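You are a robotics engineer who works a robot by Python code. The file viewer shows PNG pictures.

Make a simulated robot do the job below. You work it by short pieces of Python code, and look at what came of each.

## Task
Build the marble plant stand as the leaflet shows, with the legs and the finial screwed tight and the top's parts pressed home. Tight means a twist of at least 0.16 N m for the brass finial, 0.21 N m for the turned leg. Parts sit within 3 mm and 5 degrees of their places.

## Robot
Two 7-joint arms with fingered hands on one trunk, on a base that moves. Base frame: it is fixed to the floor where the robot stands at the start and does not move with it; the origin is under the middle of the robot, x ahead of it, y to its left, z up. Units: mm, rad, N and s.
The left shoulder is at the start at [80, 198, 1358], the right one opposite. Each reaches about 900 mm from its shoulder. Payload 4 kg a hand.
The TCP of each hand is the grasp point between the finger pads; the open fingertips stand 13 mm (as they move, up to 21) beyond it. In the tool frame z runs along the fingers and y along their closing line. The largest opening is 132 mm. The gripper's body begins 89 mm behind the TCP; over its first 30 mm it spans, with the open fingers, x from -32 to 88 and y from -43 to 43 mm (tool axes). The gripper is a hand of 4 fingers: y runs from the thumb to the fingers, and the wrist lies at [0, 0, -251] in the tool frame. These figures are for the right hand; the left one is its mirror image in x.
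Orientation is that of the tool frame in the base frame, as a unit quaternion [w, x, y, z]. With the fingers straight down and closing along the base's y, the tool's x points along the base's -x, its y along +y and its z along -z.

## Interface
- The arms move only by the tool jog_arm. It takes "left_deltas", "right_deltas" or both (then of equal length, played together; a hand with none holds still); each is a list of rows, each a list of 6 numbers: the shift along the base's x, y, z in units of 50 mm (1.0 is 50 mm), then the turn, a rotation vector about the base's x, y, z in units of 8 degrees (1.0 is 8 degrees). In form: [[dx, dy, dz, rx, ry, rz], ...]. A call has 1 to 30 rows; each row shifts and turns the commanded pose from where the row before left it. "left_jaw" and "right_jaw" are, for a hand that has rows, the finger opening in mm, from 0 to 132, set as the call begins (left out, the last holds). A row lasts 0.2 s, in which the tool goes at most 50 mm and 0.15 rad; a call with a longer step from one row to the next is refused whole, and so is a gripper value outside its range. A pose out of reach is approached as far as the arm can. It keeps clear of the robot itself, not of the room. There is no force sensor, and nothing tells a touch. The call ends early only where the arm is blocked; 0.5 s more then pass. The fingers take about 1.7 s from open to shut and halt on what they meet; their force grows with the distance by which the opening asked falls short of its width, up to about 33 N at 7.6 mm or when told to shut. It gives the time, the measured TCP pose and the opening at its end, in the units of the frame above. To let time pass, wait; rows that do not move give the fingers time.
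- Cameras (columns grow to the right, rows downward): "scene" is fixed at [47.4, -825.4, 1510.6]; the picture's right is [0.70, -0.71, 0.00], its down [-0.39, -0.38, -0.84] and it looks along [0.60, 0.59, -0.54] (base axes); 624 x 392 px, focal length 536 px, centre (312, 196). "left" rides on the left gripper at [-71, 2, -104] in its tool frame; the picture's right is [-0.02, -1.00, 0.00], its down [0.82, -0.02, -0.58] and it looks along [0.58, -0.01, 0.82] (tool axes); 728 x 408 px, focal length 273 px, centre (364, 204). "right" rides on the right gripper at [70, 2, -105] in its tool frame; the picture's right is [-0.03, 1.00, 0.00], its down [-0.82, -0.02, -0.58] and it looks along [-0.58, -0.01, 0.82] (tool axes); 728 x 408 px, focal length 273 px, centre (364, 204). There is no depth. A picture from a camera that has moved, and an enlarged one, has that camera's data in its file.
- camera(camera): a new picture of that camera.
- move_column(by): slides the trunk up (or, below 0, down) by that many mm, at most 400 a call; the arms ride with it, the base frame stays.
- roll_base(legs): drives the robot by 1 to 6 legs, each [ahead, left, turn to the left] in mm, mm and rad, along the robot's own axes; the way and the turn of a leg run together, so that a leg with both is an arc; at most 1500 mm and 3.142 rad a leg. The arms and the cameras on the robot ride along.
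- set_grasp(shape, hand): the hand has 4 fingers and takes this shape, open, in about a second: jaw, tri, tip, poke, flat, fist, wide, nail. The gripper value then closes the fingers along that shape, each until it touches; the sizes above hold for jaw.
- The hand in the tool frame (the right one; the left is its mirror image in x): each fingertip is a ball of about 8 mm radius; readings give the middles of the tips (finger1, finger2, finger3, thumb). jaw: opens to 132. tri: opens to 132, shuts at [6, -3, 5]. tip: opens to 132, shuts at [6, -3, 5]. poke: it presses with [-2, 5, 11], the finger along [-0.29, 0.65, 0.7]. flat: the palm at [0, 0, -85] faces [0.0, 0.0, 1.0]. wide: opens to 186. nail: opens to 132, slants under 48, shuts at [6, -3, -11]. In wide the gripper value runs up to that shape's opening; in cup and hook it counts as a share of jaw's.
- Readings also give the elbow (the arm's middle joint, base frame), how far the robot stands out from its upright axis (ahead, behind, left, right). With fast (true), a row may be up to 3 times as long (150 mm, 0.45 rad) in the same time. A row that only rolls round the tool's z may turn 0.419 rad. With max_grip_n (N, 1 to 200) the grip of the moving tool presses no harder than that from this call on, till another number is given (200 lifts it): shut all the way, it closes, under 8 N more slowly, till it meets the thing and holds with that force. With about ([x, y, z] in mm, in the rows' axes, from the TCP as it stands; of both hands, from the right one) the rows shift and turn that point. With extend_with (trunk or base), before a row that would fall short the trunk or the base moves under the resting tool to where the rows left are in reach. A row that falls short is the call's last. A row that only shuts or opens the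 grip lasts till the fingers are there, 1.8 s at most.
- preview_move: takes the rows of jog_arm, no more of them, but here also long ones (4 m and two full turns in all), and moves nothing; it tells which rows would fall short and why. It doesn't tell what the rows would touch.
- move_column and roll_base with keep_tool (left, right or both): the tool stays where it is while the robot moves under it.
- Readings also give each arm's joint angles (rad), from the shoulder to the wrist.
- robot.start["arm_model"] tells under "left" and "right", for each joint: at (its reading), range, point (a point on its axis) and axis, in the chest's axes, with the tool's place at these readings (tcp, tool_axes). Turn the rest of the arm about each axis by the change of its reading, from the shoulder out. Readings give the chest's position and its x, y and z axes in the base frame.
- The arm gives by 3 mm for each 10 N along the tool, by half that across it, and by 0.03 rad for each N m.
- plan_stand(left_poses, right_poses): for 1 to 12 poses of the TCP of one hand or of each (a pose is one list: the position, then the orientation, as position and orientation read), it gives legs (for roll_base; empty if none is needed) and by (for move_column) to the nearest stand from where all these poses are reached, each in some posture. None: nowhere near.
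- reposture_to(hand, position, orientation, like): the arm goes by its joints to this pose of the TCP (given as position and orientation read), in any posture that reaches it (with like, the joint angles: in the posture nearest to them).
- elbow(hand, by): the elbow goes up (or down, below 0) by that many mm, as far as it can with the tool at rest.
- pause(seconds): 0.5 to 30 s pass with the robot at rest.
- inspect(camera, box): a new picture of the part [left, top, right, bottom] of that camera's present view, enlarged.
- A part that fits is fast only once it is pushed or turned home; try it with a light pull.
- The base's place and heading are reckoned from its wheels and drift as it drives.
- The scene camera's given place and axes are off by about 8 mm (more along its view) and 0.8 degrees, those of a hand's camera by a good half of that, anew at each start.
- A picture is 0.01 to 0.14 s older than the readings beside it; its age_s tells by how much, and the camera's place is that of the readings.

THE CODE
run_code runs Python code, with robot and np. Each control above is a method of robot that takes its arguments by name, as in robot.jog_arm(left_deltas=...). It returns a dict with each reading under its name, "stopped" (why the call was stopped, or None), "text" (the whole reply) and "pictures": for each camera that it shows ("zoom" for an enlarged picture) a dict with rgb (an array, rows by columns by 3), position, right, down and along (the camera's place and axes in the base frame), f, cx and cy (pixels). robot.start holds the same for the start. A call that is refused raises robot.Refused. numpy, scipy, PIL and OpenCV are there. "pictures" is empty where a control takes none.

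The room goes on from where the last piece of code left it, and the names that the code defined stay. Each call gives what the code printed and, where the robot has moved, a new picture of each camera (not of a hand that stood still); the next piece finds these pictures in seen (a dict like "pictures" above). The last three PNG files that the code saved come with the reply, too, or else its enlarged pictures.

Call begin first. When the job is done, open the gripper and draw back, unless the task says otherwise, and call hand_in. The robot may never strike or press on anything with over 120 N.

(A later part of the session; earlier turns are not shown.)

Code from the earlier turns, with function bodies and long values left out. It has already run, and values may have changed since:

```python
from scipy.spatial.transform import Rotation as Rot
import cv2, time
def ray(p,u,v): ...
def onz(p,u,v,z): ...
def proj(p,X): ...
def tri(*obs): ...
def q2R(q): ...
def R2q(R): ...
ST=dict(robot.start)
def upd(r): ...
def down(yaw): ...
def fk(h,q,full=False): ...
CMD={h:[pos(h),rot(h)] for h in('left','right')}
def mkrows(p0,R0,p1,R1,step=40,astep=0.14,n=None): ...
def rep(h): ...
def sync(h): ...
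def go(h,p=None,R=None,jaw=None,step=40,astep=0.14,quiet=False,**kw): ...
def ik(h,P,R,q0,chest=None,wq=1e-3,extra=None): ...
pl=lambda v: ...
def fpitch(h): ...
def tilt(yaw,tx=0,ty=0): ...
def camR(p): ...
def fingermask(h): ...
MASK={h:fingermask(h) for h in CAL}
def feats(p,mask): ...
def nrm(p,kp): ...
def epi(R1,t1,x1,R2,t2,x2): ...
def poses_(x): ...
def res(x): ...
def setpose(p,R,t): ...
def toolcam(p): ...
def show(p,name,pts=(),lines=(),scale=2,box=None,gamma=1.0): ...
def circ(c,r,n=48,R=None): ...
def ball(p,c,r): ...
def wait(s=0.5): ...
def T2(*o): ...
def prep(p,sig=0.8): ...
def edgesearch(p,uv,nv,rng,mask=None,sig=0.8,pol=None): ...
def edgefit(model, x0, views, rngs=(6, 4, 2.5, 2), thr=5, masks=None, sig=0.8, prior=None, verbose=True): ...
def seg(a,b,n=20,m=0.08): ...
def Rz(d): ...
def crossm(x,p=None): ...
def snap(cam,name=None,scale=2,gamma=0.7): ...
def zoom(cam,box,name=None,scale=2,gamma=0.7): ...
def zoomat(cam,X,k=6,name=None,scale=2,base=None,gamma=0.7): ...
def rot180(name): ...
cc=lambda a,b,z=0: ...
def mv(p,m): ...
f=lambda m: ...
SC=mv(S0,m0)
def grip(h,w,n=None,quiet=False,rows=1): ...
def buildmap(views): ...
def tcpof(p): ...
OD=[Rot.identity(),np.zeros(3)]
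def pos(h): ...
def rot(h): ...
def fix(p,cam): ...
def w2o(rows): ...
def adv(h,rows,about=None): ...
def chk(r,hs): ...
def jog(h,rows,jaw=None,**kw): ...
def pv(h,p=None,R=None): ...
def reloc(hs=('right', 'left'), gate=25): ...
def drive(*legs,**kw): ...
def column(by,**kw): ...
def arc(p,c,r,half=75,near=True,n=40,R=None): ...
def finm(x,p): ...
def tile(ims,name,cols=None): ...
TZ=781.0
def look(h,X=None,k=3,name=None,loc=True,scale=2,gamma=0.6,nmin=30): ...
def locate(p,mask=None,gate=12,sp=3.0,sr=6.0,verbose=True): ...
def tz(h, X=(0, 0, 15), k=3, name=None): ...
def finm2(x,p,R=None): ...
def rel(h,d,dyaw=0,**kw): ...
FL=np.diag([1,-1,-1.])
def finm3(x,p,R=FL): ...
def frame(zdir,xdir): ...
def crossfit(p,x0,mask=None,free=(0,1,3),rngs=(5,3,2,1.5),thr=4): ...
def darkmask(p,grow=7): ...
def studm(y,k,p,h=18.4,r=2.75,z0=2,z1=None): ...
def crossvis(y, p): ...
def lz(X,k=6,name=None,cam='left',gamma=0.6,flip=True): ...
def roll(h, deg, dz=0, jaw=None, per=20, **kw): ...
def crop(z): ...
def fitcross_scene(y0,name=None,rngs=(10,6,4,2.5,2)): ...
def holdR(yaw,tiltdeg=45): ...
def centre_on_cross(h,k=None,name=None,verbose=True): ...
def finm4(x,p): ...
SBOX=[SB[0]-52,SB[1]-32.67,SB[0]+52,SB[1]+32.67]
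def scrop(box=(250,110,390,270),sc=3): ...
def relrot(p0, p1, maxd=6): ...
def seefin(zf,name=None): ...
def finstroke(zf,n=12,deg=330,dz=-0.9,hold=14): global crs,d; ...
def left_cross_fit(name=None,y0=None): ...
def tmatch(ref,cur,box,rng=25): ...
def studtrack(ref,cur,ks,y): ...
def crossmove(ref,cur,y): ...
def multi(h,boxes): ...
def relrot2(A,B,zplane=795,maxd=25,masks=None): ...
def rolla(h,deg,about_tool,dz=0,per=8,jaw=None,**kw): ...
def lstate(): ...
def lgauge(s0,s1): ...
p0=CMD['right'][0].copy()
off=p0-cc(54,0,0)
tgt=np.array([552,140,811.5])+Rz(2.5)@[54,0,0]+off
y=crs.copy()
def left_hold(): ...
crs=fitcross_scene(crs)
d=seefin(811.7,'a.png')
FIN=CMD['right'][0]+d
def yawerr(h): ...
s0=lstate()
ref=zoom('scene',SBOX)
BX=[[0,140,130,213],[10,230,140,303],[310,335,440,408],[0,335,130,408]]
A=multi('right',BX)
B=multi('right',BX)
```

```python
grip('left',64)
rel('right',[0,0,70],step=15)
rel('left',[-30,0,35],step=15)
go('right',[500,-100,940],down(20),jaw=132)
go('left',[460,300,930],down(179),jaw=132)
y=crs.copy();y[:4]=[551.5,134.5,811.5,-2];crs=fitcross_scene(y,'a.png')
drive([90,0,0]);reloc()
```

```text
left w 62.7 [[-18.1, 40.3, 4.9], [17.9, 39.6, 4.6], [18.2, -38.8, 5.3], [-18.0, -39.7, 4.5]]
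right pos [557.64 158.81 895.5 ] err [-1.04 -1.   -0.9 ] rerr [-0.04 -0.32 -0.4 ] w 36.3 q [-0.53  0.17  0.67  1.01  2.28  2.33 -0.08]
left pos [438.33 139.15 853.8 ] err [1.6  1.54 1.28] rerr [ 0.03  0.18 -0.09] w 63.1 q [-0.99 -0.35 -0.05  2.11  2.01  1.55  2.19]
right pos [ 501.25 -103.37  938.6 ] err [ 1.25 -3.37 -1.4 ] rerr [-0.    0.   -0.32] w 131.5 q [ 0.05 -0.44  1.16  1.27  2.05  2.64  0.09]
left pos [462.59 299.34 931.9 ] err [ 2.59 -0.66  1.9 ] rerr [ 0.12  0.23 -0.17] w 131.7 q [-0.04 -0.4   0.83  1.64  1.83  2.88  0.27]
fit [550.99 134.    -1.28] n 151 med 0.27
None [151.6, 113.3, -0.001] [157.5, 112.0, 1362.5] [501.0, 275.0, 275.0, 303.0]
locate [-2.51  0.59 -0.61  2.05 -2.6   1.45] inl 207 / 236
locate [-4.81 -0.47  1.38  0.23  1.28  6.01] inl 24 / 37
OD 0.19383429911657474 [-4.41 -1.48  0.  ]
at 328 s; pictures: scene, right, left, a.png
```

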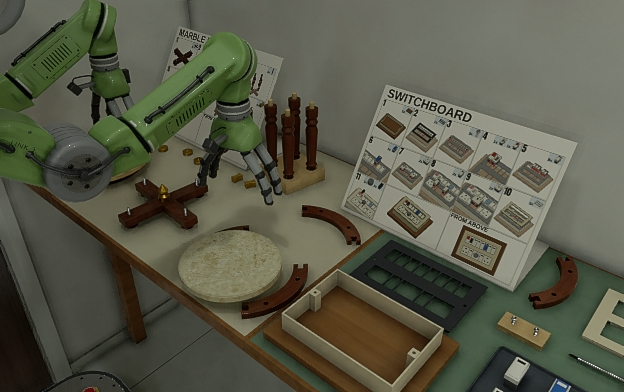

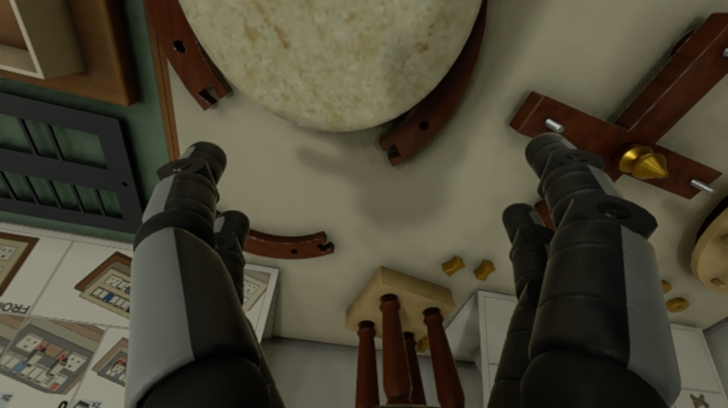

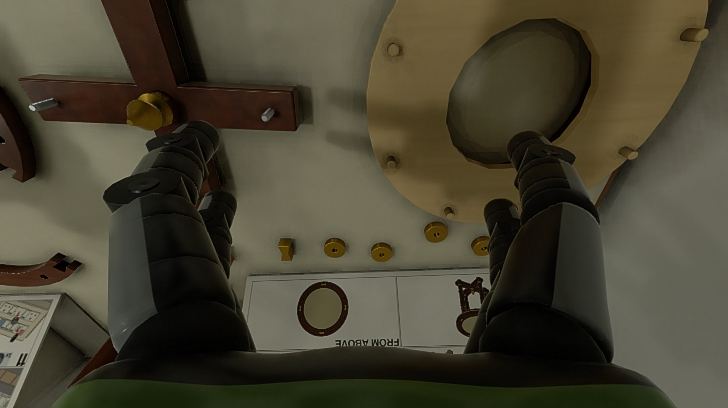

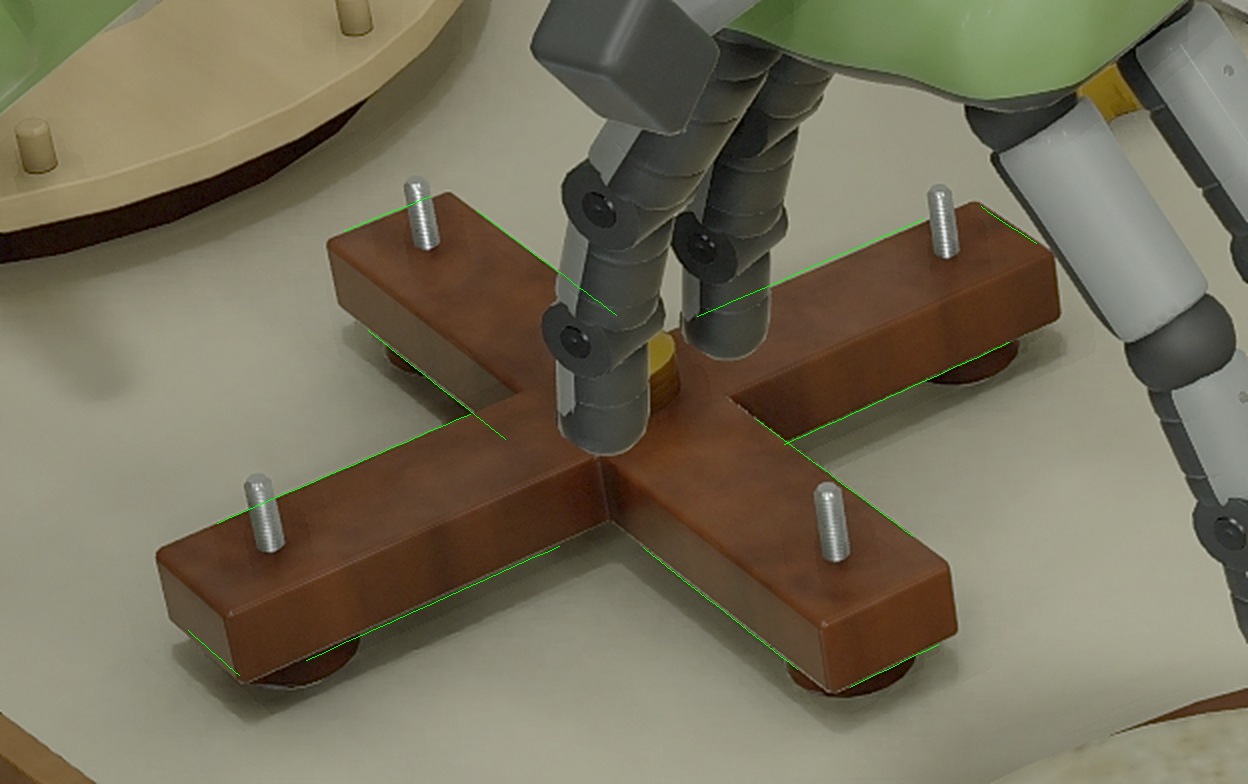

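```python
def reloc(hs=('right','left'),gate=25):
    A=[];B=[];Y=[];W=[]
    for h in hs:
        p=snap(h);q,v=locate(p,MASK[h] if ST[h+'_width']>120 else None,gate=gate,sp=8,sr=15)
        if v is None or q['inl']<15: continue
        A.append(tcpof(p)[0]);B.append(tcpof(q)[0]);Y.append(v[5]*1e-3);W.append(min(q['inl'],100.)**2)
    if W:
        W=np.array(W)/np.sum(W);dR=Rot.from_rotvec([0,0,0.7*(W@np.array(Y))]);t=W@np.array(B)-dR.apply(W@np.array(A));t[2]=0
        OD[0]=dR*OD[0];OD[1]=dR.apply(OD[1])+t
    print('OD',np.degrees(OD[0].as_rotvec()[2]),OD[1])
    for h in('left','right'): sync(h)
go('right',[640,-260,960],down(0))
reloc()
go('left',[700,290,880],down(179))
K1=look('left',[736,265,789],5,'a.png')
go('left',[720,265,860],down(110))
K2=look('left',[736,265,789],5,'b.png')
K3=zoomat('scene',[736,265,789],6,'c.png',base=SC,gamma=.6)
def colm(x,p):
    o=np.zeros(3)
    if p is K1:o=np.r_[x[6:8],0]
    if p is K2:o=np.r_[x[8:10],0]
    c=np.array(x[:3])+o
    return [arc(p,c,x[3],70),circ(c+[0,0,x[4]],x[3],60),circ(c+[0,0,x[4]],x[5],24)]
x=edgefit(colm,[736.2,264.7,781,15,8,3.4,0,0,0,0],[K1,K2,K3],rngs=(14,10,6,4,3),thr=3,prior=lambda x:x[6:]*1.0)
for p,n in((K1,'a.png'),(K2,'b.png'),(K3,'c.png')): show(p,n,lines=colm(x,p),gamma=.6)
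```

```text
right pos [ 639.17 -259.81  960.8 ] err [-0.83  0.19  0.8 ] rerr [-0.11 -0.34  0.19] w 131.7 q [ 0.4  -0.06  1.    1.03  2.09  2.58  0.11]
locate [ 1.86  0.6  -0.08 -0.44 -0.28 -2.21] inl 153 / 210
locate [0.75 0.78 1.21 0.29 3.37 0.6 ] inl 23 / 33
OD 0.11079985844990047 [-2.27  0.05  0.  ]
left pos [701.07 289.01 881.5 ] err [ 1.07 -0.99  1.5 ] rerr [ 0.12  0.23 -0.04] w 131.7 q [-0.04  0.24  0.36  1.25  2.27  2.35  0.72]
left pos [720.41 266.15 861.7 ] err [0.41 1.15 1.7 ] rerr [ 0.1   0.35 -0.35] w 131.7 q [-0.09  0.3   0.38  1.06  2.39  2.16 -0.32]
fit [736.2  264.38 779.38  13.99   8.84   3.56   2.74   1.85   1.38   0.08] n 343 med 0.26
at 335 s; pictures: scene, right, left, a.png, b.png, c.png
```

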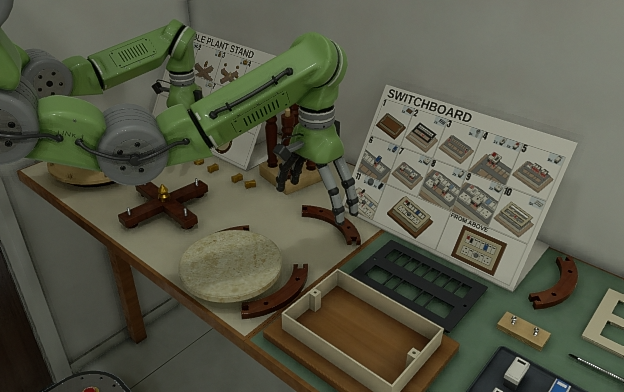

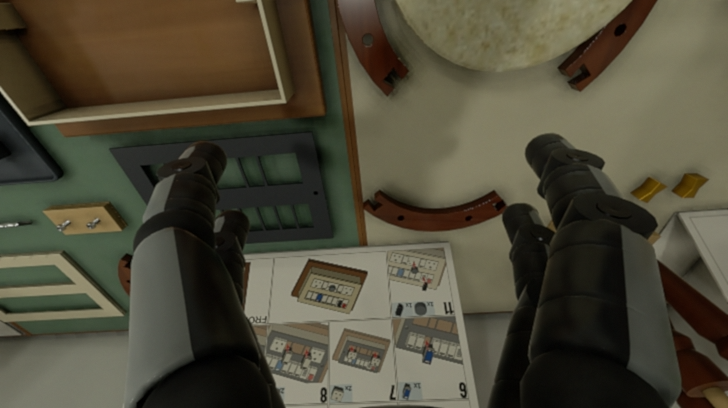

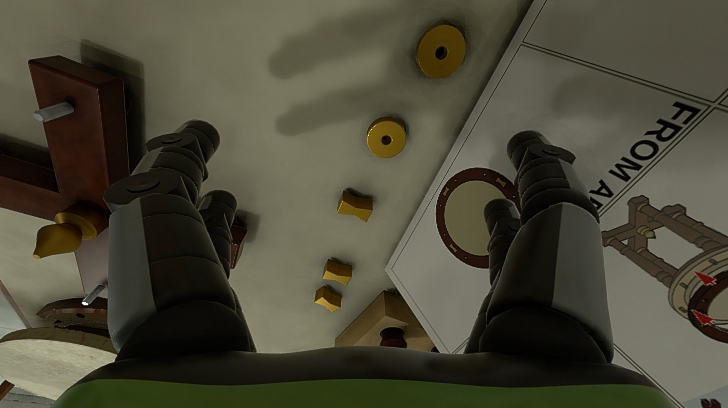

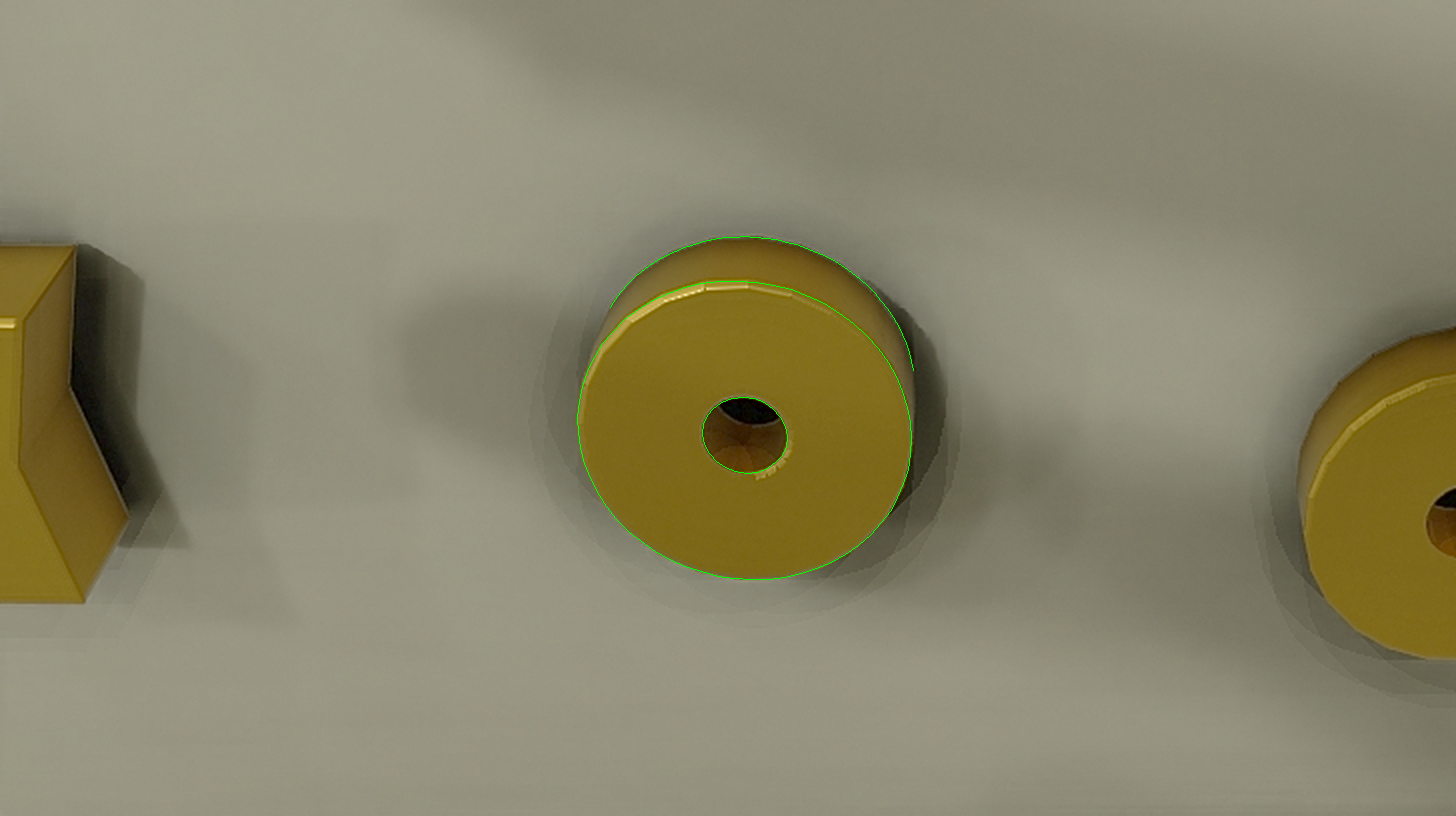

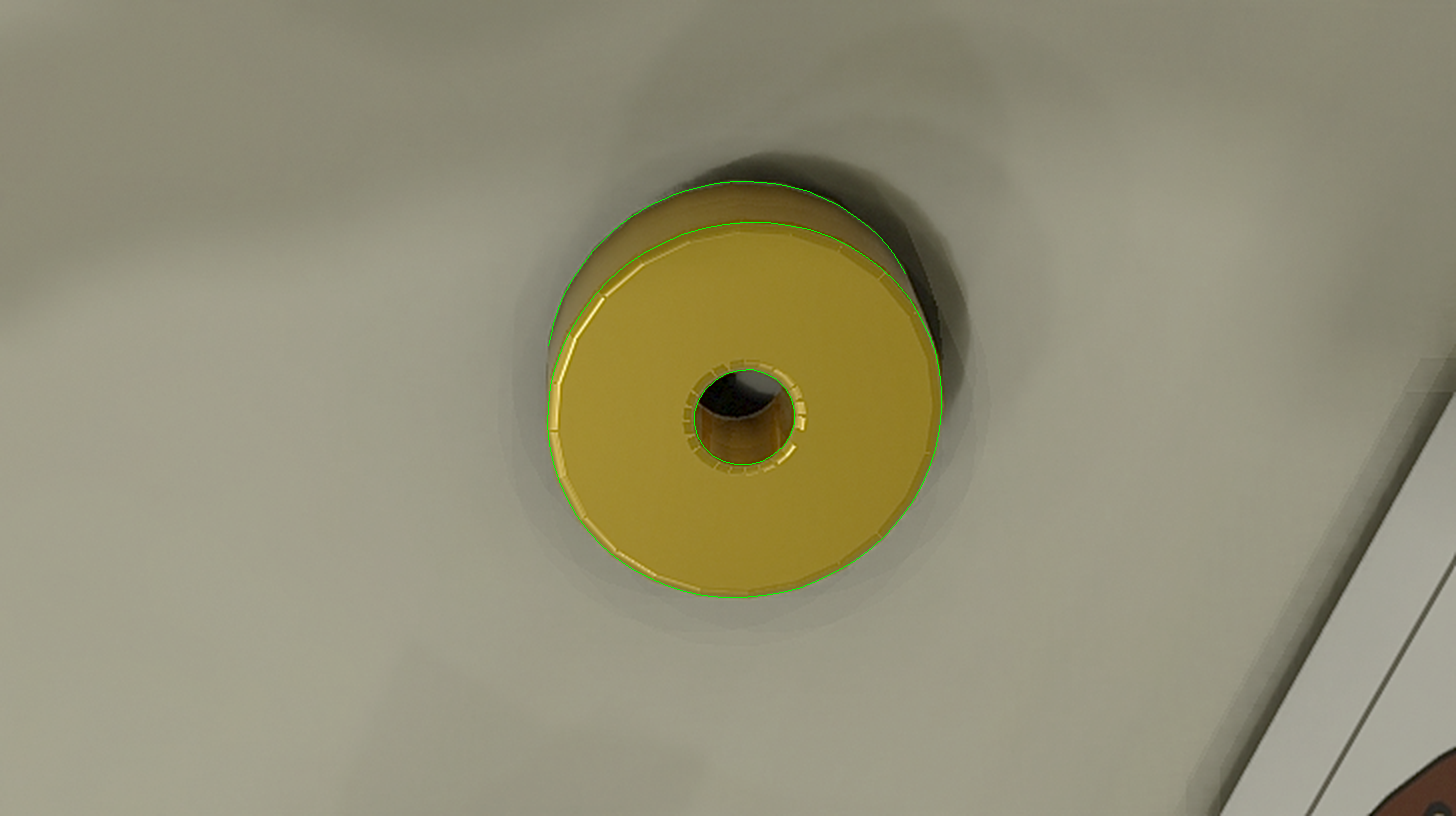

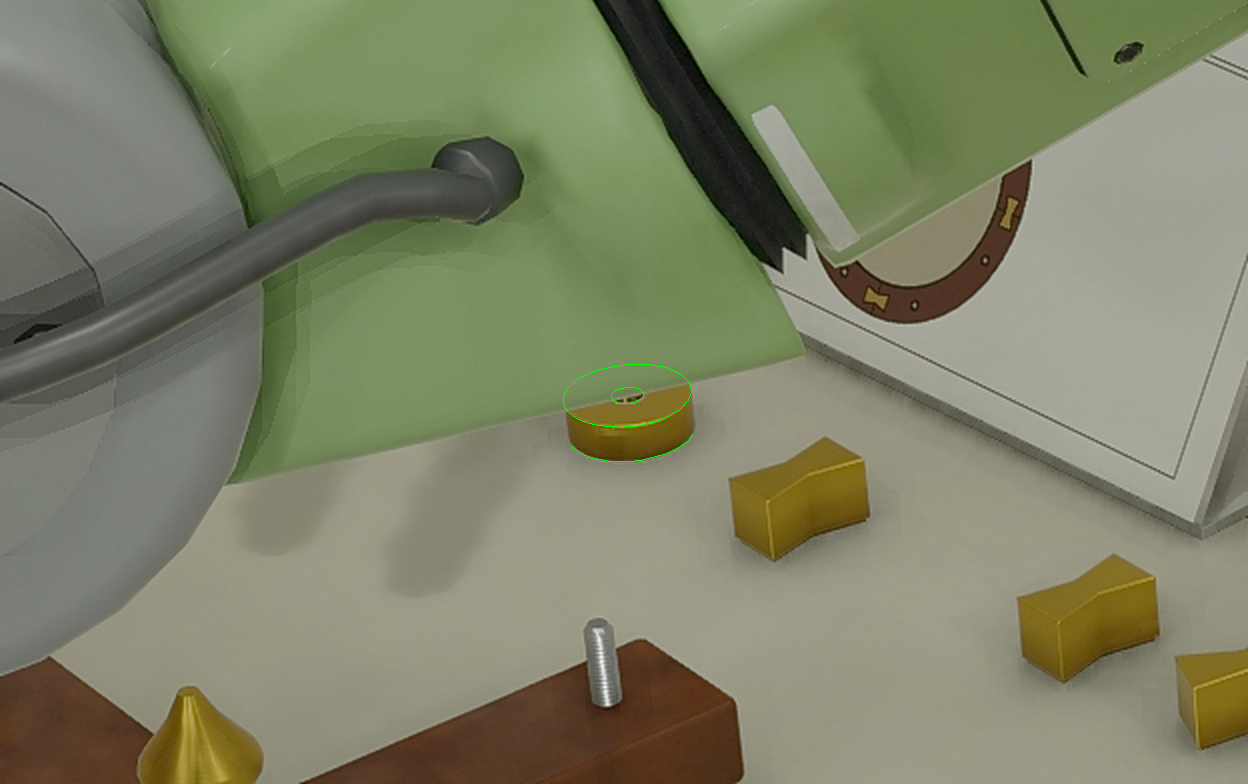

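```python
CR,CH,CHR=14.0,8.9,3.56
def colm2(x,p,R=np.eye(3),held=False):
    c=np.array(x[:3]);t=c+R@[0,0,CH]
    if held: return [circ(t,CHR,30,R=R),arc(p,t,CR,25,near=False,n=12,R=R)]
    return [arc(p,c,CR,60,R=R),circ(t,CR,60,R=R),circ(t,CHR,24,R=R)]
def ztcp(h,p): return 0.5*(tcpof(p)[0][2]+pos(h)[2])
def seecollar(h,guess,name=None,zb=None,rngs=(24,16,10,6,3)):
    zb=TZ if zb is None else zb
    b=snap(h);z=zoomat(h,guess+np.array([0,0,5]),4,base=b);tp,tR=tcpof(z);z0=tp[2]+zb-ztcp(h,z)
    # coarse: colour blob
    a=z['rgb'].astype(float);m=((a[...,0]>1.15*a[...,1]*0.95)&(a[...,2]<0.45*a[...,0])&(a[...,0]>30)).astype(np.uint8)
    m=cv2.morphologyEx(m,cv2.MORPH_CLOSE,np.ones((15,15),np.uint8));n,lab,stt,cen=cv2.connectedComponentsWithStats(m)
    g=np.array(guess,float);u0=proj(z,g+[0,0,5])
    c=[i for i in range(1,n) if stt[i,4]>5000]
    if c:
        i=min(c,key=lambda i:np.linalg.norm(cen[i]-u0));g=onz(z,*cen[i],z0+5)
    x=edgefit(colm2,[g[0],g[1],z0],[z],rngs=rngs,thr=3,prior=lambda x:[(x[2]-z0)*4])
    if name: show(z,name,lines=colm2(x,z),gamma=.6)
    return x-tp
def heldcollar(h,name=None):
    z,t=tz(h,(0,0,5),4)
    x=edgefit(lambda x,p:colm2([x[0],x[1],13.3],p,FL,True),[0,0],[t],rngs=(16,10,6,3),thr=3)
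    if name: show(t,name,lines=colm2([x[0],x[1],13.3],t,FL),gamma=.6)
    return x
def pickcollar(P,yaw=179):
    h='left';P=np.array([P[0],P[1],TZ])
    go(h,P+[0,0,80],down(yaw),jaw=32,quiet=True)
    go(h,P+[0,0,30],None,step=15,quiet=True)
    d=seecollar(h,P,'a.png');print(d)
    rel(h,[d[0],d[1],d[2]+20],step=5,quiet=True)
    d=seecollar(h,P,'a.png');print(d)
    rel(h,[d[0],d[1],d[2]+13.2],step=3)
    grip(h,0,n=12);wait();print(ST[h+'_fingertips'])
    x0=heldcollar(h)
    rel(h,[0,0,16],step=4)
    return heldcollar(h,'b.png')
hc=pickcollar([736.2,264.4])
```

```text
fit [737.93 265.87 778.99] n 122 med 0.26
[  1.91   2.14 -32.85]
fit [738.33 265.27 779.88] n 122 med 0.34
[ -0.25  -1.18 -19.43]
left pos [737.81 266.18 794.7 ] err [-0.04  0.83  2.77] rerr [ 0.    0.   -0.15] w 31.3 q [-0.09  0.5   0.08  0.96  2.55  1.86  1.05]
left w 6.0 [[-17.6, 12.0, 5.1], [18.3, 12.0, 5.1], [19.1, -11.6, 5.7], [-19.3, -9.9, 5.0]]
[[-18.1, 7.9, 4.0], [18.4, 9.8, 4.4], [18.3, -6.9, 4.9], [-18.9, -4.3, 7.1]]
fit [-0.63  0.73] n 40 med 0.5
left pos [737.01 265.58 808.  ] err [-0.84  0.23  0.07] rerr [ 0.    0.   -0.15] w 0.0 q [-0.09  0.47  0.12  1.    2.51  1.94  1.01]
fit [-0.53 -1.22] n 20 med 0.51
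at 343 s; pictures: scene, left, a.png, b.png
```

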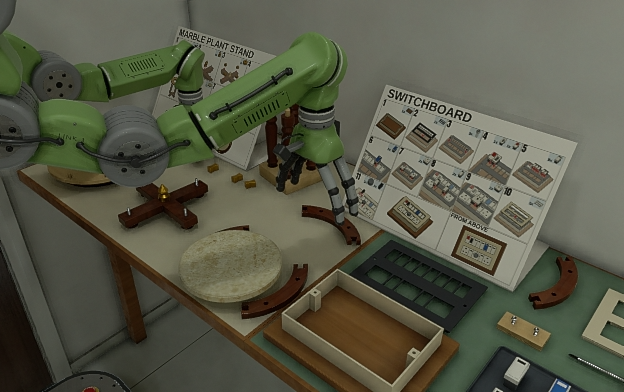

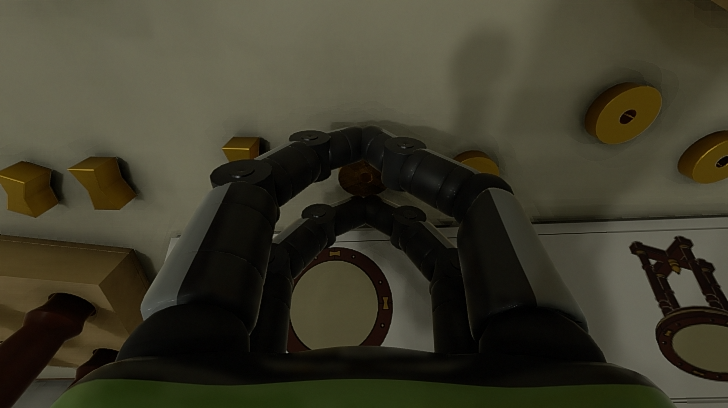

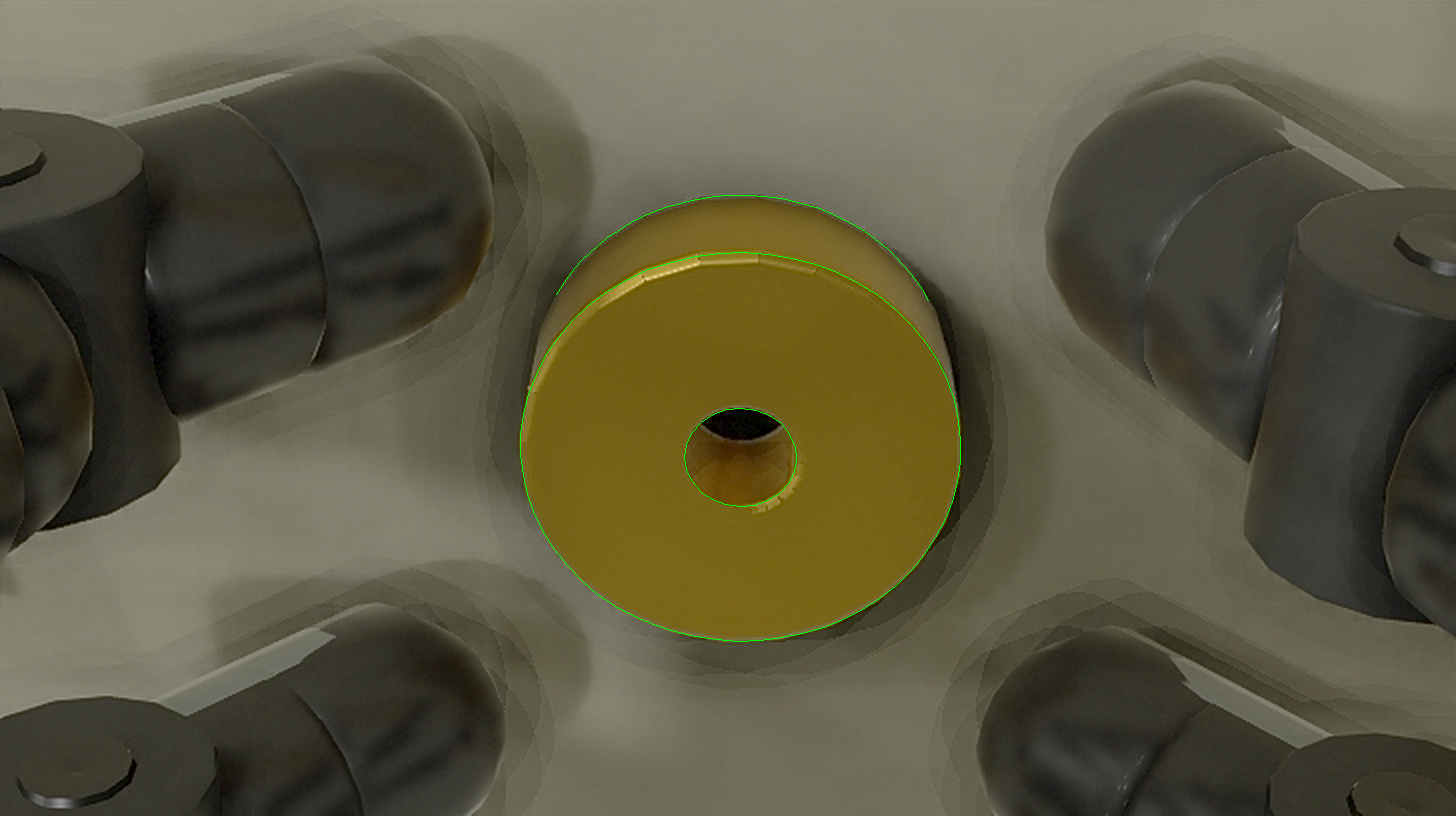

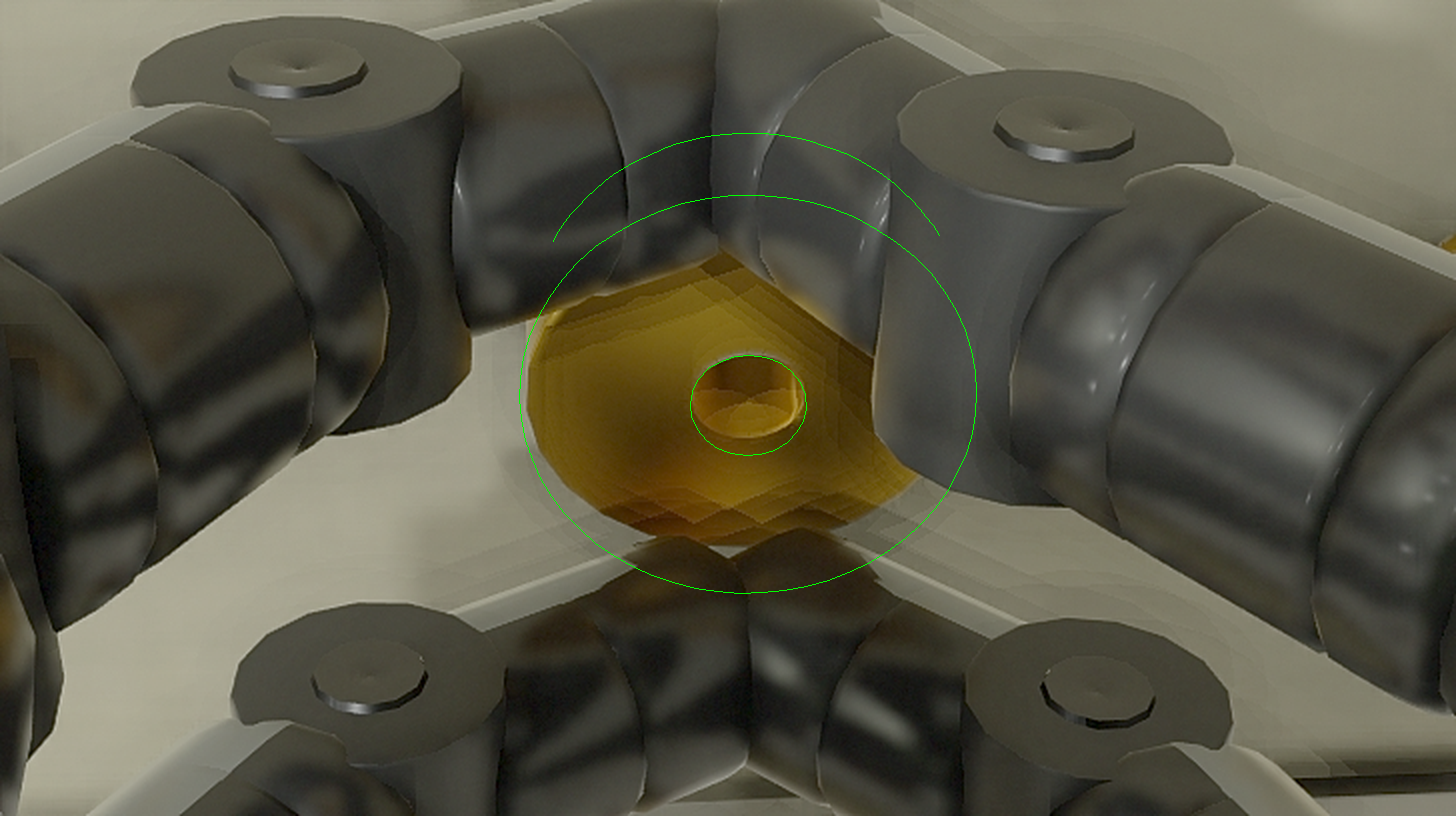

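```python
rel('left',[0,0,-15],step=3)
grip('left',36)
rel('left',[0,0,10],step=5)
d=seecollar('left',np.array([738,265,TZ]),'a.png');print(d)
```

```text
left pos [738.01 266.08 797.7 ] err [0.16 0.73 4.77] rerr [-0.12 -0.34  0.08] w 0.0 q [-0.09  0.49  0.09  0.97  2.54  1.87  1.04]
left w 38.2 [[-17.7, 26.9, 5.1], [17.9, 26.6, 5.4], [18.8, -27.8, 5.5], [-17.6, -27.0, 5.4]]
left pos [737.91 266.58 803.1 ] err [0.06 1.23 0.17] rerr [ 0.11 -0.   -0.15] w 38.2 q [-0.09  0.48  0.11  0.98  2.53  1.91  1.02]
fit [737.16 266.43 779.9 ] n 121 med 0.26
[  0.48   0.62 -23.58]
at 347 s; pictures: scene, left, a.png
```

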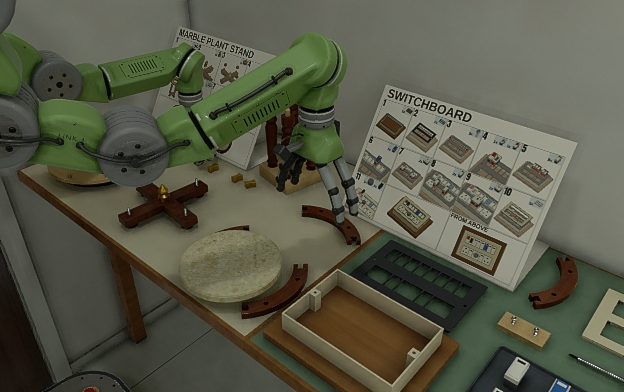

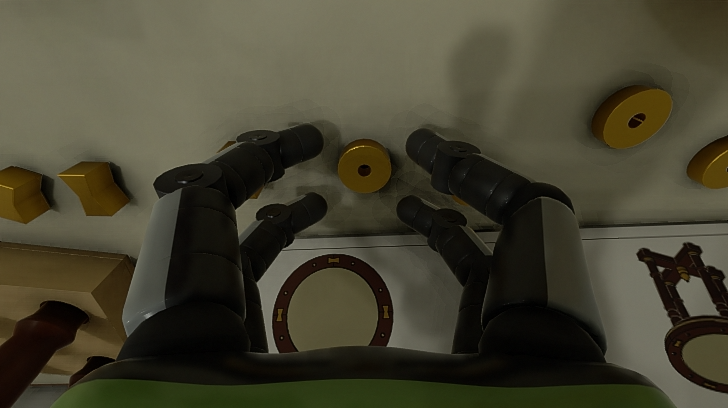

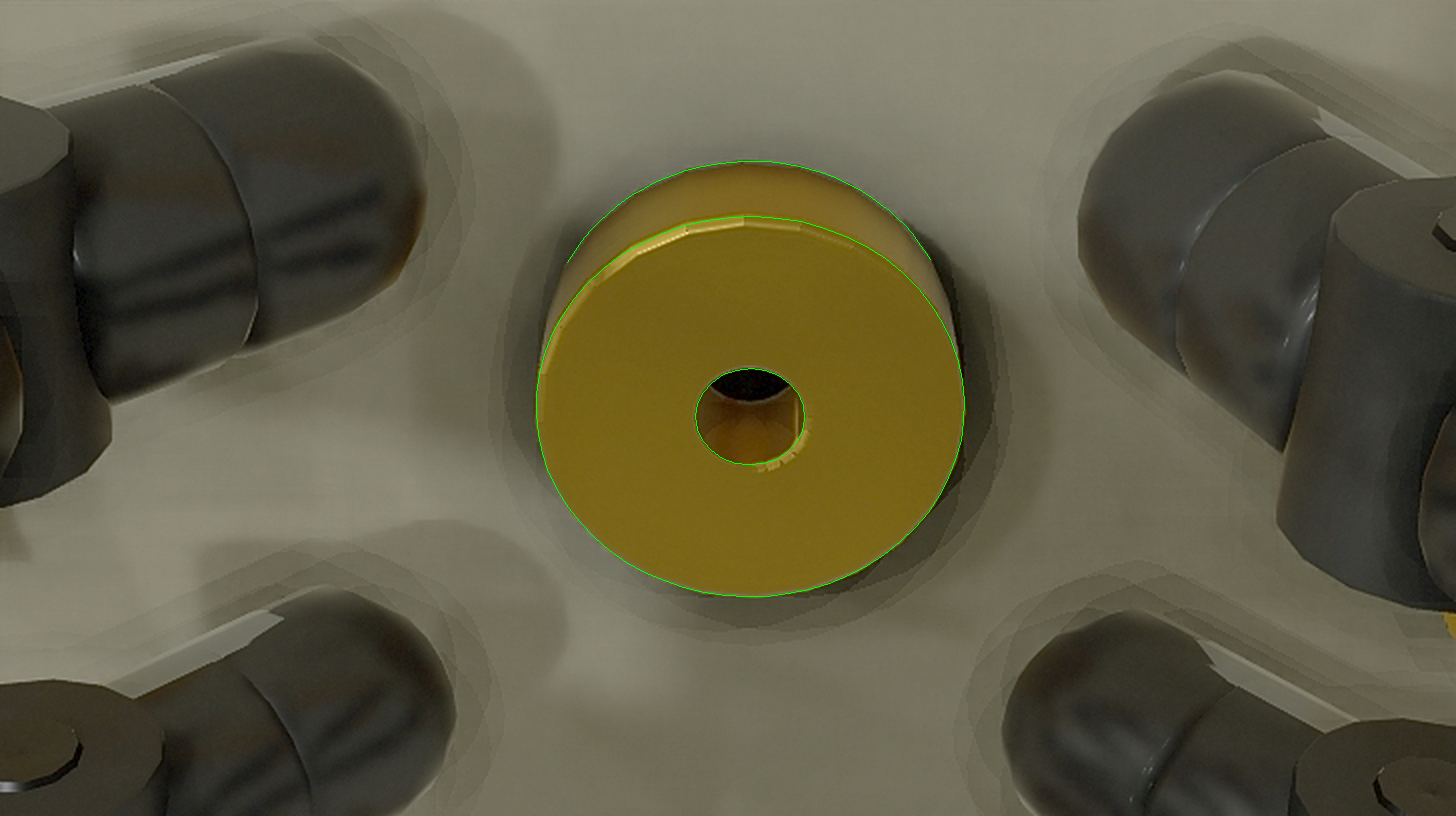

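```python
def colm5(x,p,px):
    R=Rot.from_euler('xy',x[3:5],degrees=True).as_matrix()@FL
    c=np.array(x[:3])-R@[0,0,CH];t=np.array(x[:3])
    a=np.radians(np.r_[np.linspace(-45,45,20)]);out=[circ(t,CHR,30,R=R)]
    for s in(1,-1): out.append(t+np.c_[s*CR*np.cos(a),CR*np.sin(a),0*a]@R.T)
    out.append(arc(p,c,CR,40,R=R,n=20))
    return out
def heldcollar(h,px,name=None,x0=None):
    z,t=tz(h,(px,0,5),4)
    x=edgefit(lambda x,p:colm5(x,p,px),[px,0,4.5,0,0] if x0 is None else x0,[t],rngs=(20,14,10,6,3),thr=2.5,prior=lambda x:[(x[2]-4.5)*1.5,x[3]*0.5])
    if name: show(t,name,lines=colm5(x,t,px),gamma=.6)
    return x
def pickcollar(P,px=18,yaw=179,first=True,n=7):
    h='left';P=np.array([P[0],P[1],TZ]);o=down(yaw).apply([px,0,0])
    if first:
        go(h,P-o+[0,0,80],down(yaw),jaw=38,quiet=True)
    go(h,P-o+[0,0,30],down(yaw),step=15,quiet=True,jaw=38)
    d=seecollar(h,P,'a.png')-o;print(d)
    rel(h,[d[0],d[1],d[2]+19],step=5,quiet=True)
    d=seecollar(h,P,'a.png')-o;print(d)
    rel(h,[d[0],d[1],d[2]+13.3],step=3)
    grip(h,0,n=n);wait(1);print(ST[h+'_fingertips'])
    x0=heldcollar(h,px)
    rel(h,[0,0,16],step=4);print(ST[h+'_fingertips'])
    return heldcollar(h,px,'b.png',x0)
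hc=pickcollar([737.2,266.4],first=False)
```

```text
fit [737.24 265.92 779.21] n 127 med 0.34
[  1.68  -0.72 -33.39]
fit [738.09 267.13 779.93] n 125 med 0.56
[ -0.75   0.29 -17.93]
left pos [719.61 267.05 795.1 ] err [-0.52  0.77  3.12] rerr [ 0.11 -0.12 -0.15] w 39.2 q [-0.09  0.41  0.12  1.07  2.51  1.95  1.  ]
left w 9.0 [[-17.8, 10.0, 5.2], [18.5, 20.7, 5.4], [17.8, -22.1, 5.2], [-18.2, -7.7, 5.0]]
[[-17.9, 7.5, 4.8], [18.2, 18.2, 4.0], [18.3, -18.2, 5.1], [-17.5, -3.6, 4.9]]
fit [15.89 -0.42  5.44 -0.    0.03] n 93 med 0.25
left pos [720.31 267.25 808.1 ] err [0.18 0.97 0.12] rerr [ 0.11 -0.   -0.15] w 4.0 q [-0.09  0.39  0.15  1.1   2.47  2.01  0.97]
[[-17.9, 7.5, 4.8], [18.2, 18.2, 4.0], [18.3, -18.2, 5.1], [-17.5, -3.6, 4.9]]
fit [15.78 -0.55  6.33  0.01 -0.56] n 91 med 0.25
at 353 s; pictures: scene, left, a.png, b.png
```

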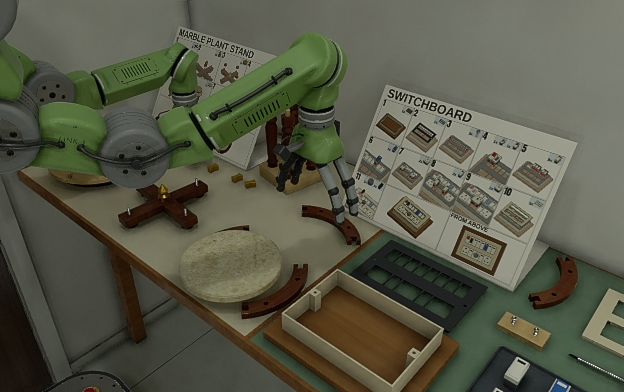

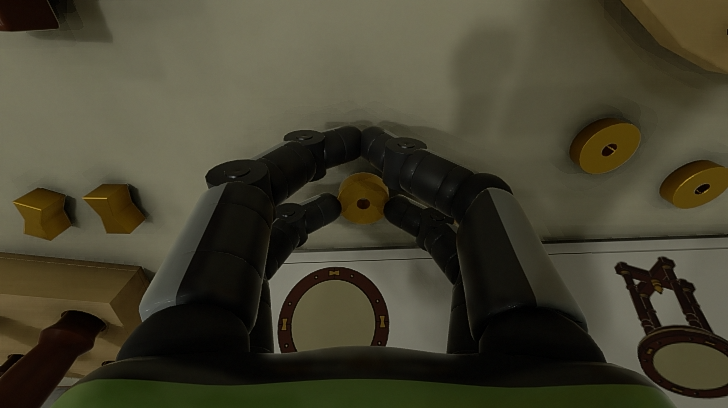

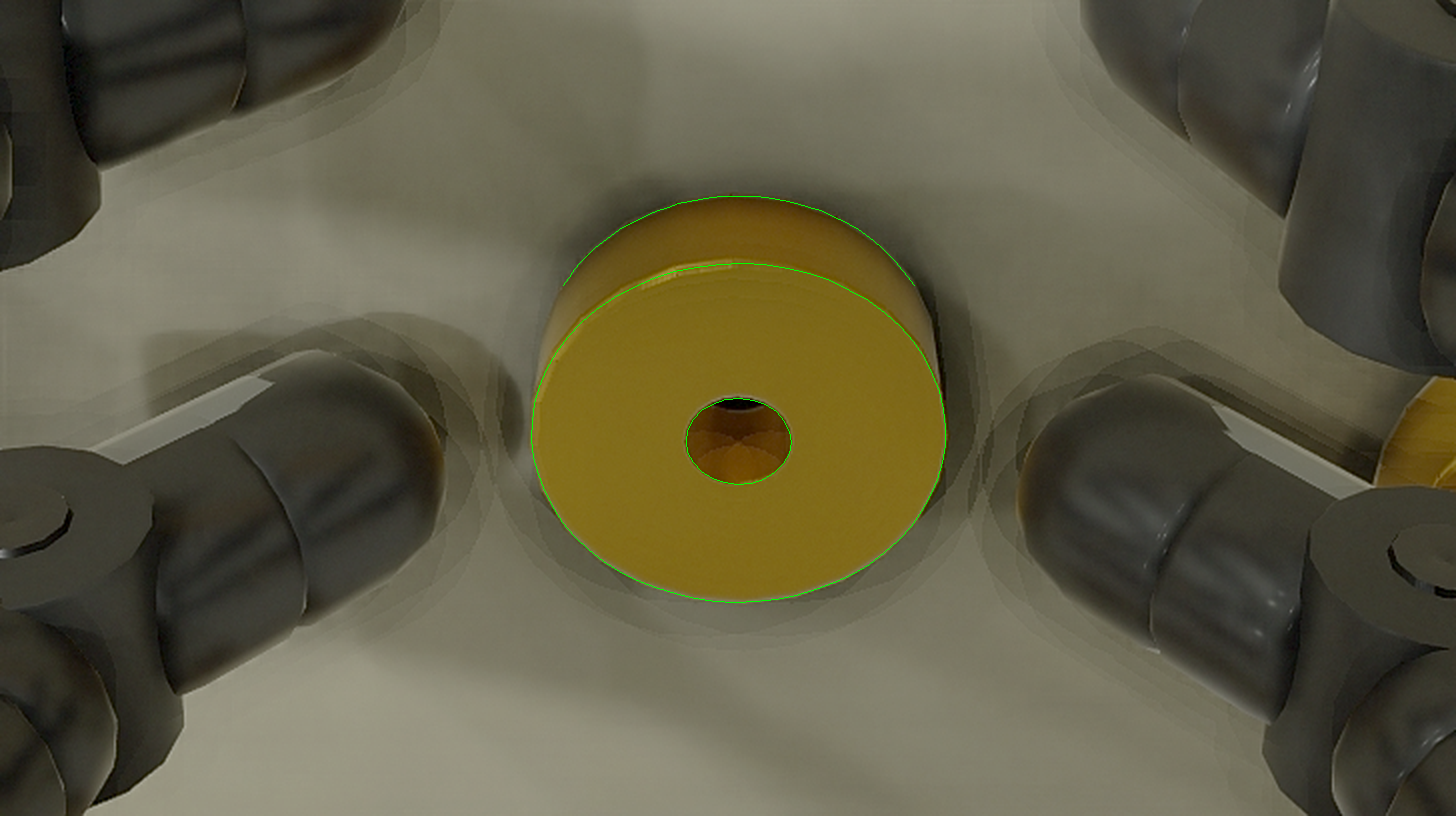

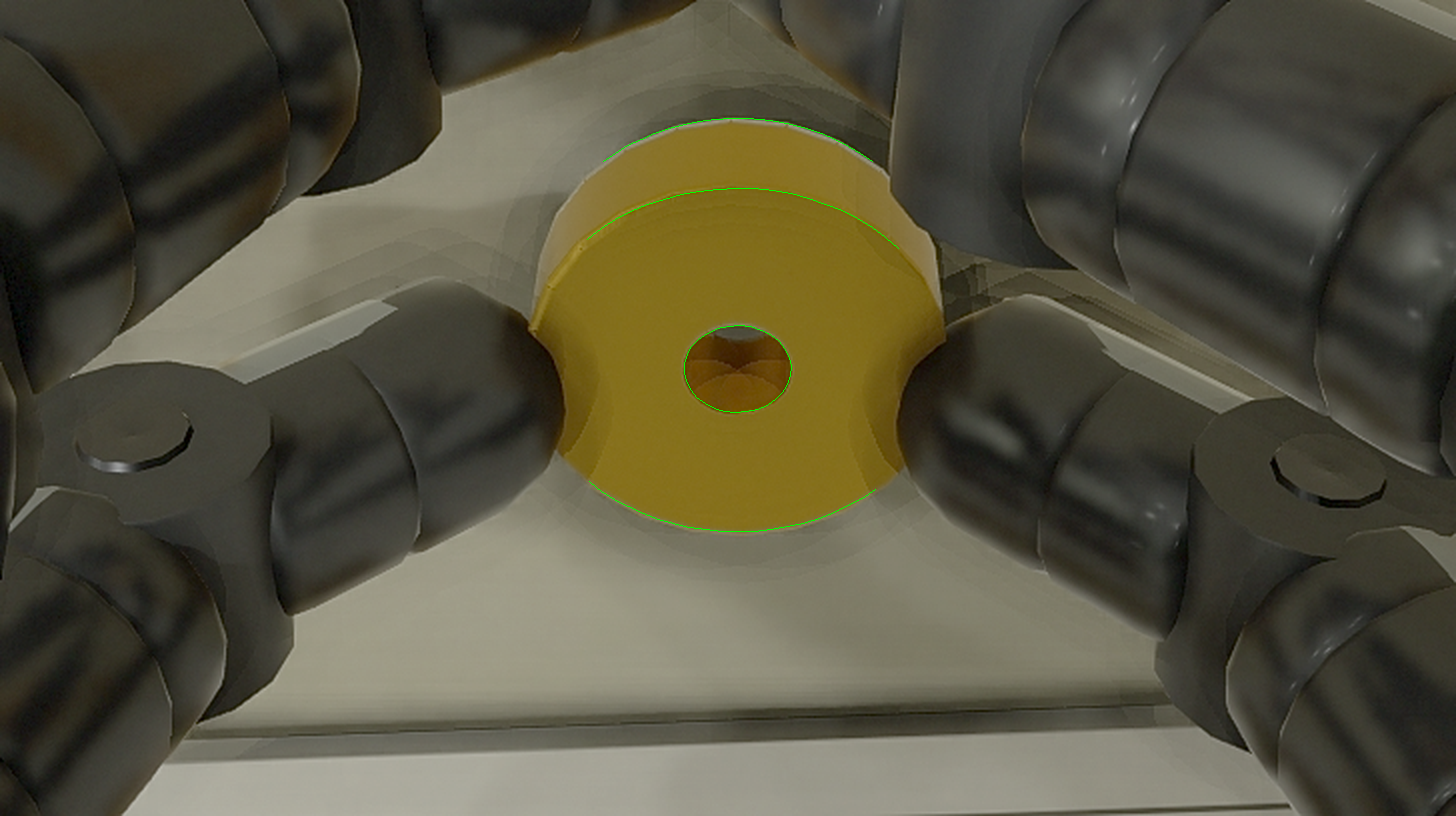

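```python
CL,CW,CTH,SR=107.0,16.5,19.3,87.8
def crossvis(y,p):
    L,w=CL,CW;out=[]
    for k in range(4):
        R=Rz(y[3]+90*k);P=[np.array(y[:3])+R@np.array(a) for a in([w,-w,0],[L,-w,0],[L,w,0],[w,w,0])]
        for a,b,n in((0,1,20),(1,2,10),(2,3,20)):
            nrm_=np.cross(P[b]-P[a],[0,0,1]);face=(p['position']-P[a])@nrm_>0
            dz=np.array([0,0,-CTH]) if face else np.zeros(3)
            out.append(seg(P[a]+dz,P[b]+dz,n,0.15))
    return out
def stud(k,y=None,z=0):
    y=crs if y is None else y
    return np.array(y[:3])+Rz(y[3]+90*k)@[SR,0,z]
def seecross(h,name=None,extra=()):
    p=snap(h);mk=darkmask(p);tp,tR=tcpof(p);z0=tp[2]+crs[2]-ztcp(h,p)
    y=edgefit(lambda x,p:crossvis(x,p),np.r_[crs[:2],z0,crs[3]],[p],rngs=(6,4,2.5,1.5),masks=[mk],thr=5,prior=lambda x:np.r_[(x[:2]-crs[:2])*.2,(x[2]-z0)*1.5,(x[3]-crs[3])*3])
    y=np.r_[y,CL,CW]
    if name: show(p,name,lines=crossvis(y,p)+sum([studm(y,k,p) for k in range(4)],[]),gamma=0.6)
    return y,tp,tR
def collar_err(k,hc,name=None):
    y,tp,tR=seecross('left',name)
    return stud(k,y,18.4)-(tp+tR.apply(hc[:3]+[0,0,CH]))
go('right',[600,-380,1000],down(0),quiet=True)
rel('left',[0,0,60],step=20,quiet=True)
k=0
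go('left',stud(k,z=18.4+20)-down(179).apply(hc[:3]+[0,0,CH]),down(179),step=25)
hc=heldcollar('left',18,x0=hc)
e=collar_err(k,hc);print(e)
rel('left',e+[0,0,4],step=8)
e=collar_err(k,hc,'a.png');print(e)
zs_=zoomat('scene',stud(k,z=20),6,'b.png',base=SC,gamma=.6)
```

```text
left pos [622.57 131.96 865.7 ] err [-0.41  0.19  0.57] rerr [ 0.23 -0.12 -0.04] w 0.9 q [-0.43  0.12  0.35  1.43  2.2   2.44  1.04]
fit [20.86 -2.27 14.62  9.34  1.03] n 35 med 0.51
fit [552.04 134.16 812.08  -1.5 ] n 86 med 0.2
[ -3.3   -2.83 -12.72]
left pos [620.08 128.45 856.3 ] err [ 0.4  -0.48 -0.11] rerr [ 0.23 -0.   -0.15] w 0.8 q [-0.44  0.12  0.32  1.43  2.23  2.4   1.08]
fit [552.18 134.09 810.21  -1.48] n 88 med 0.23
[-0.77  0.79 -4.82]
at 358 s; pictures: scene, right, left, a.png, b.png
```

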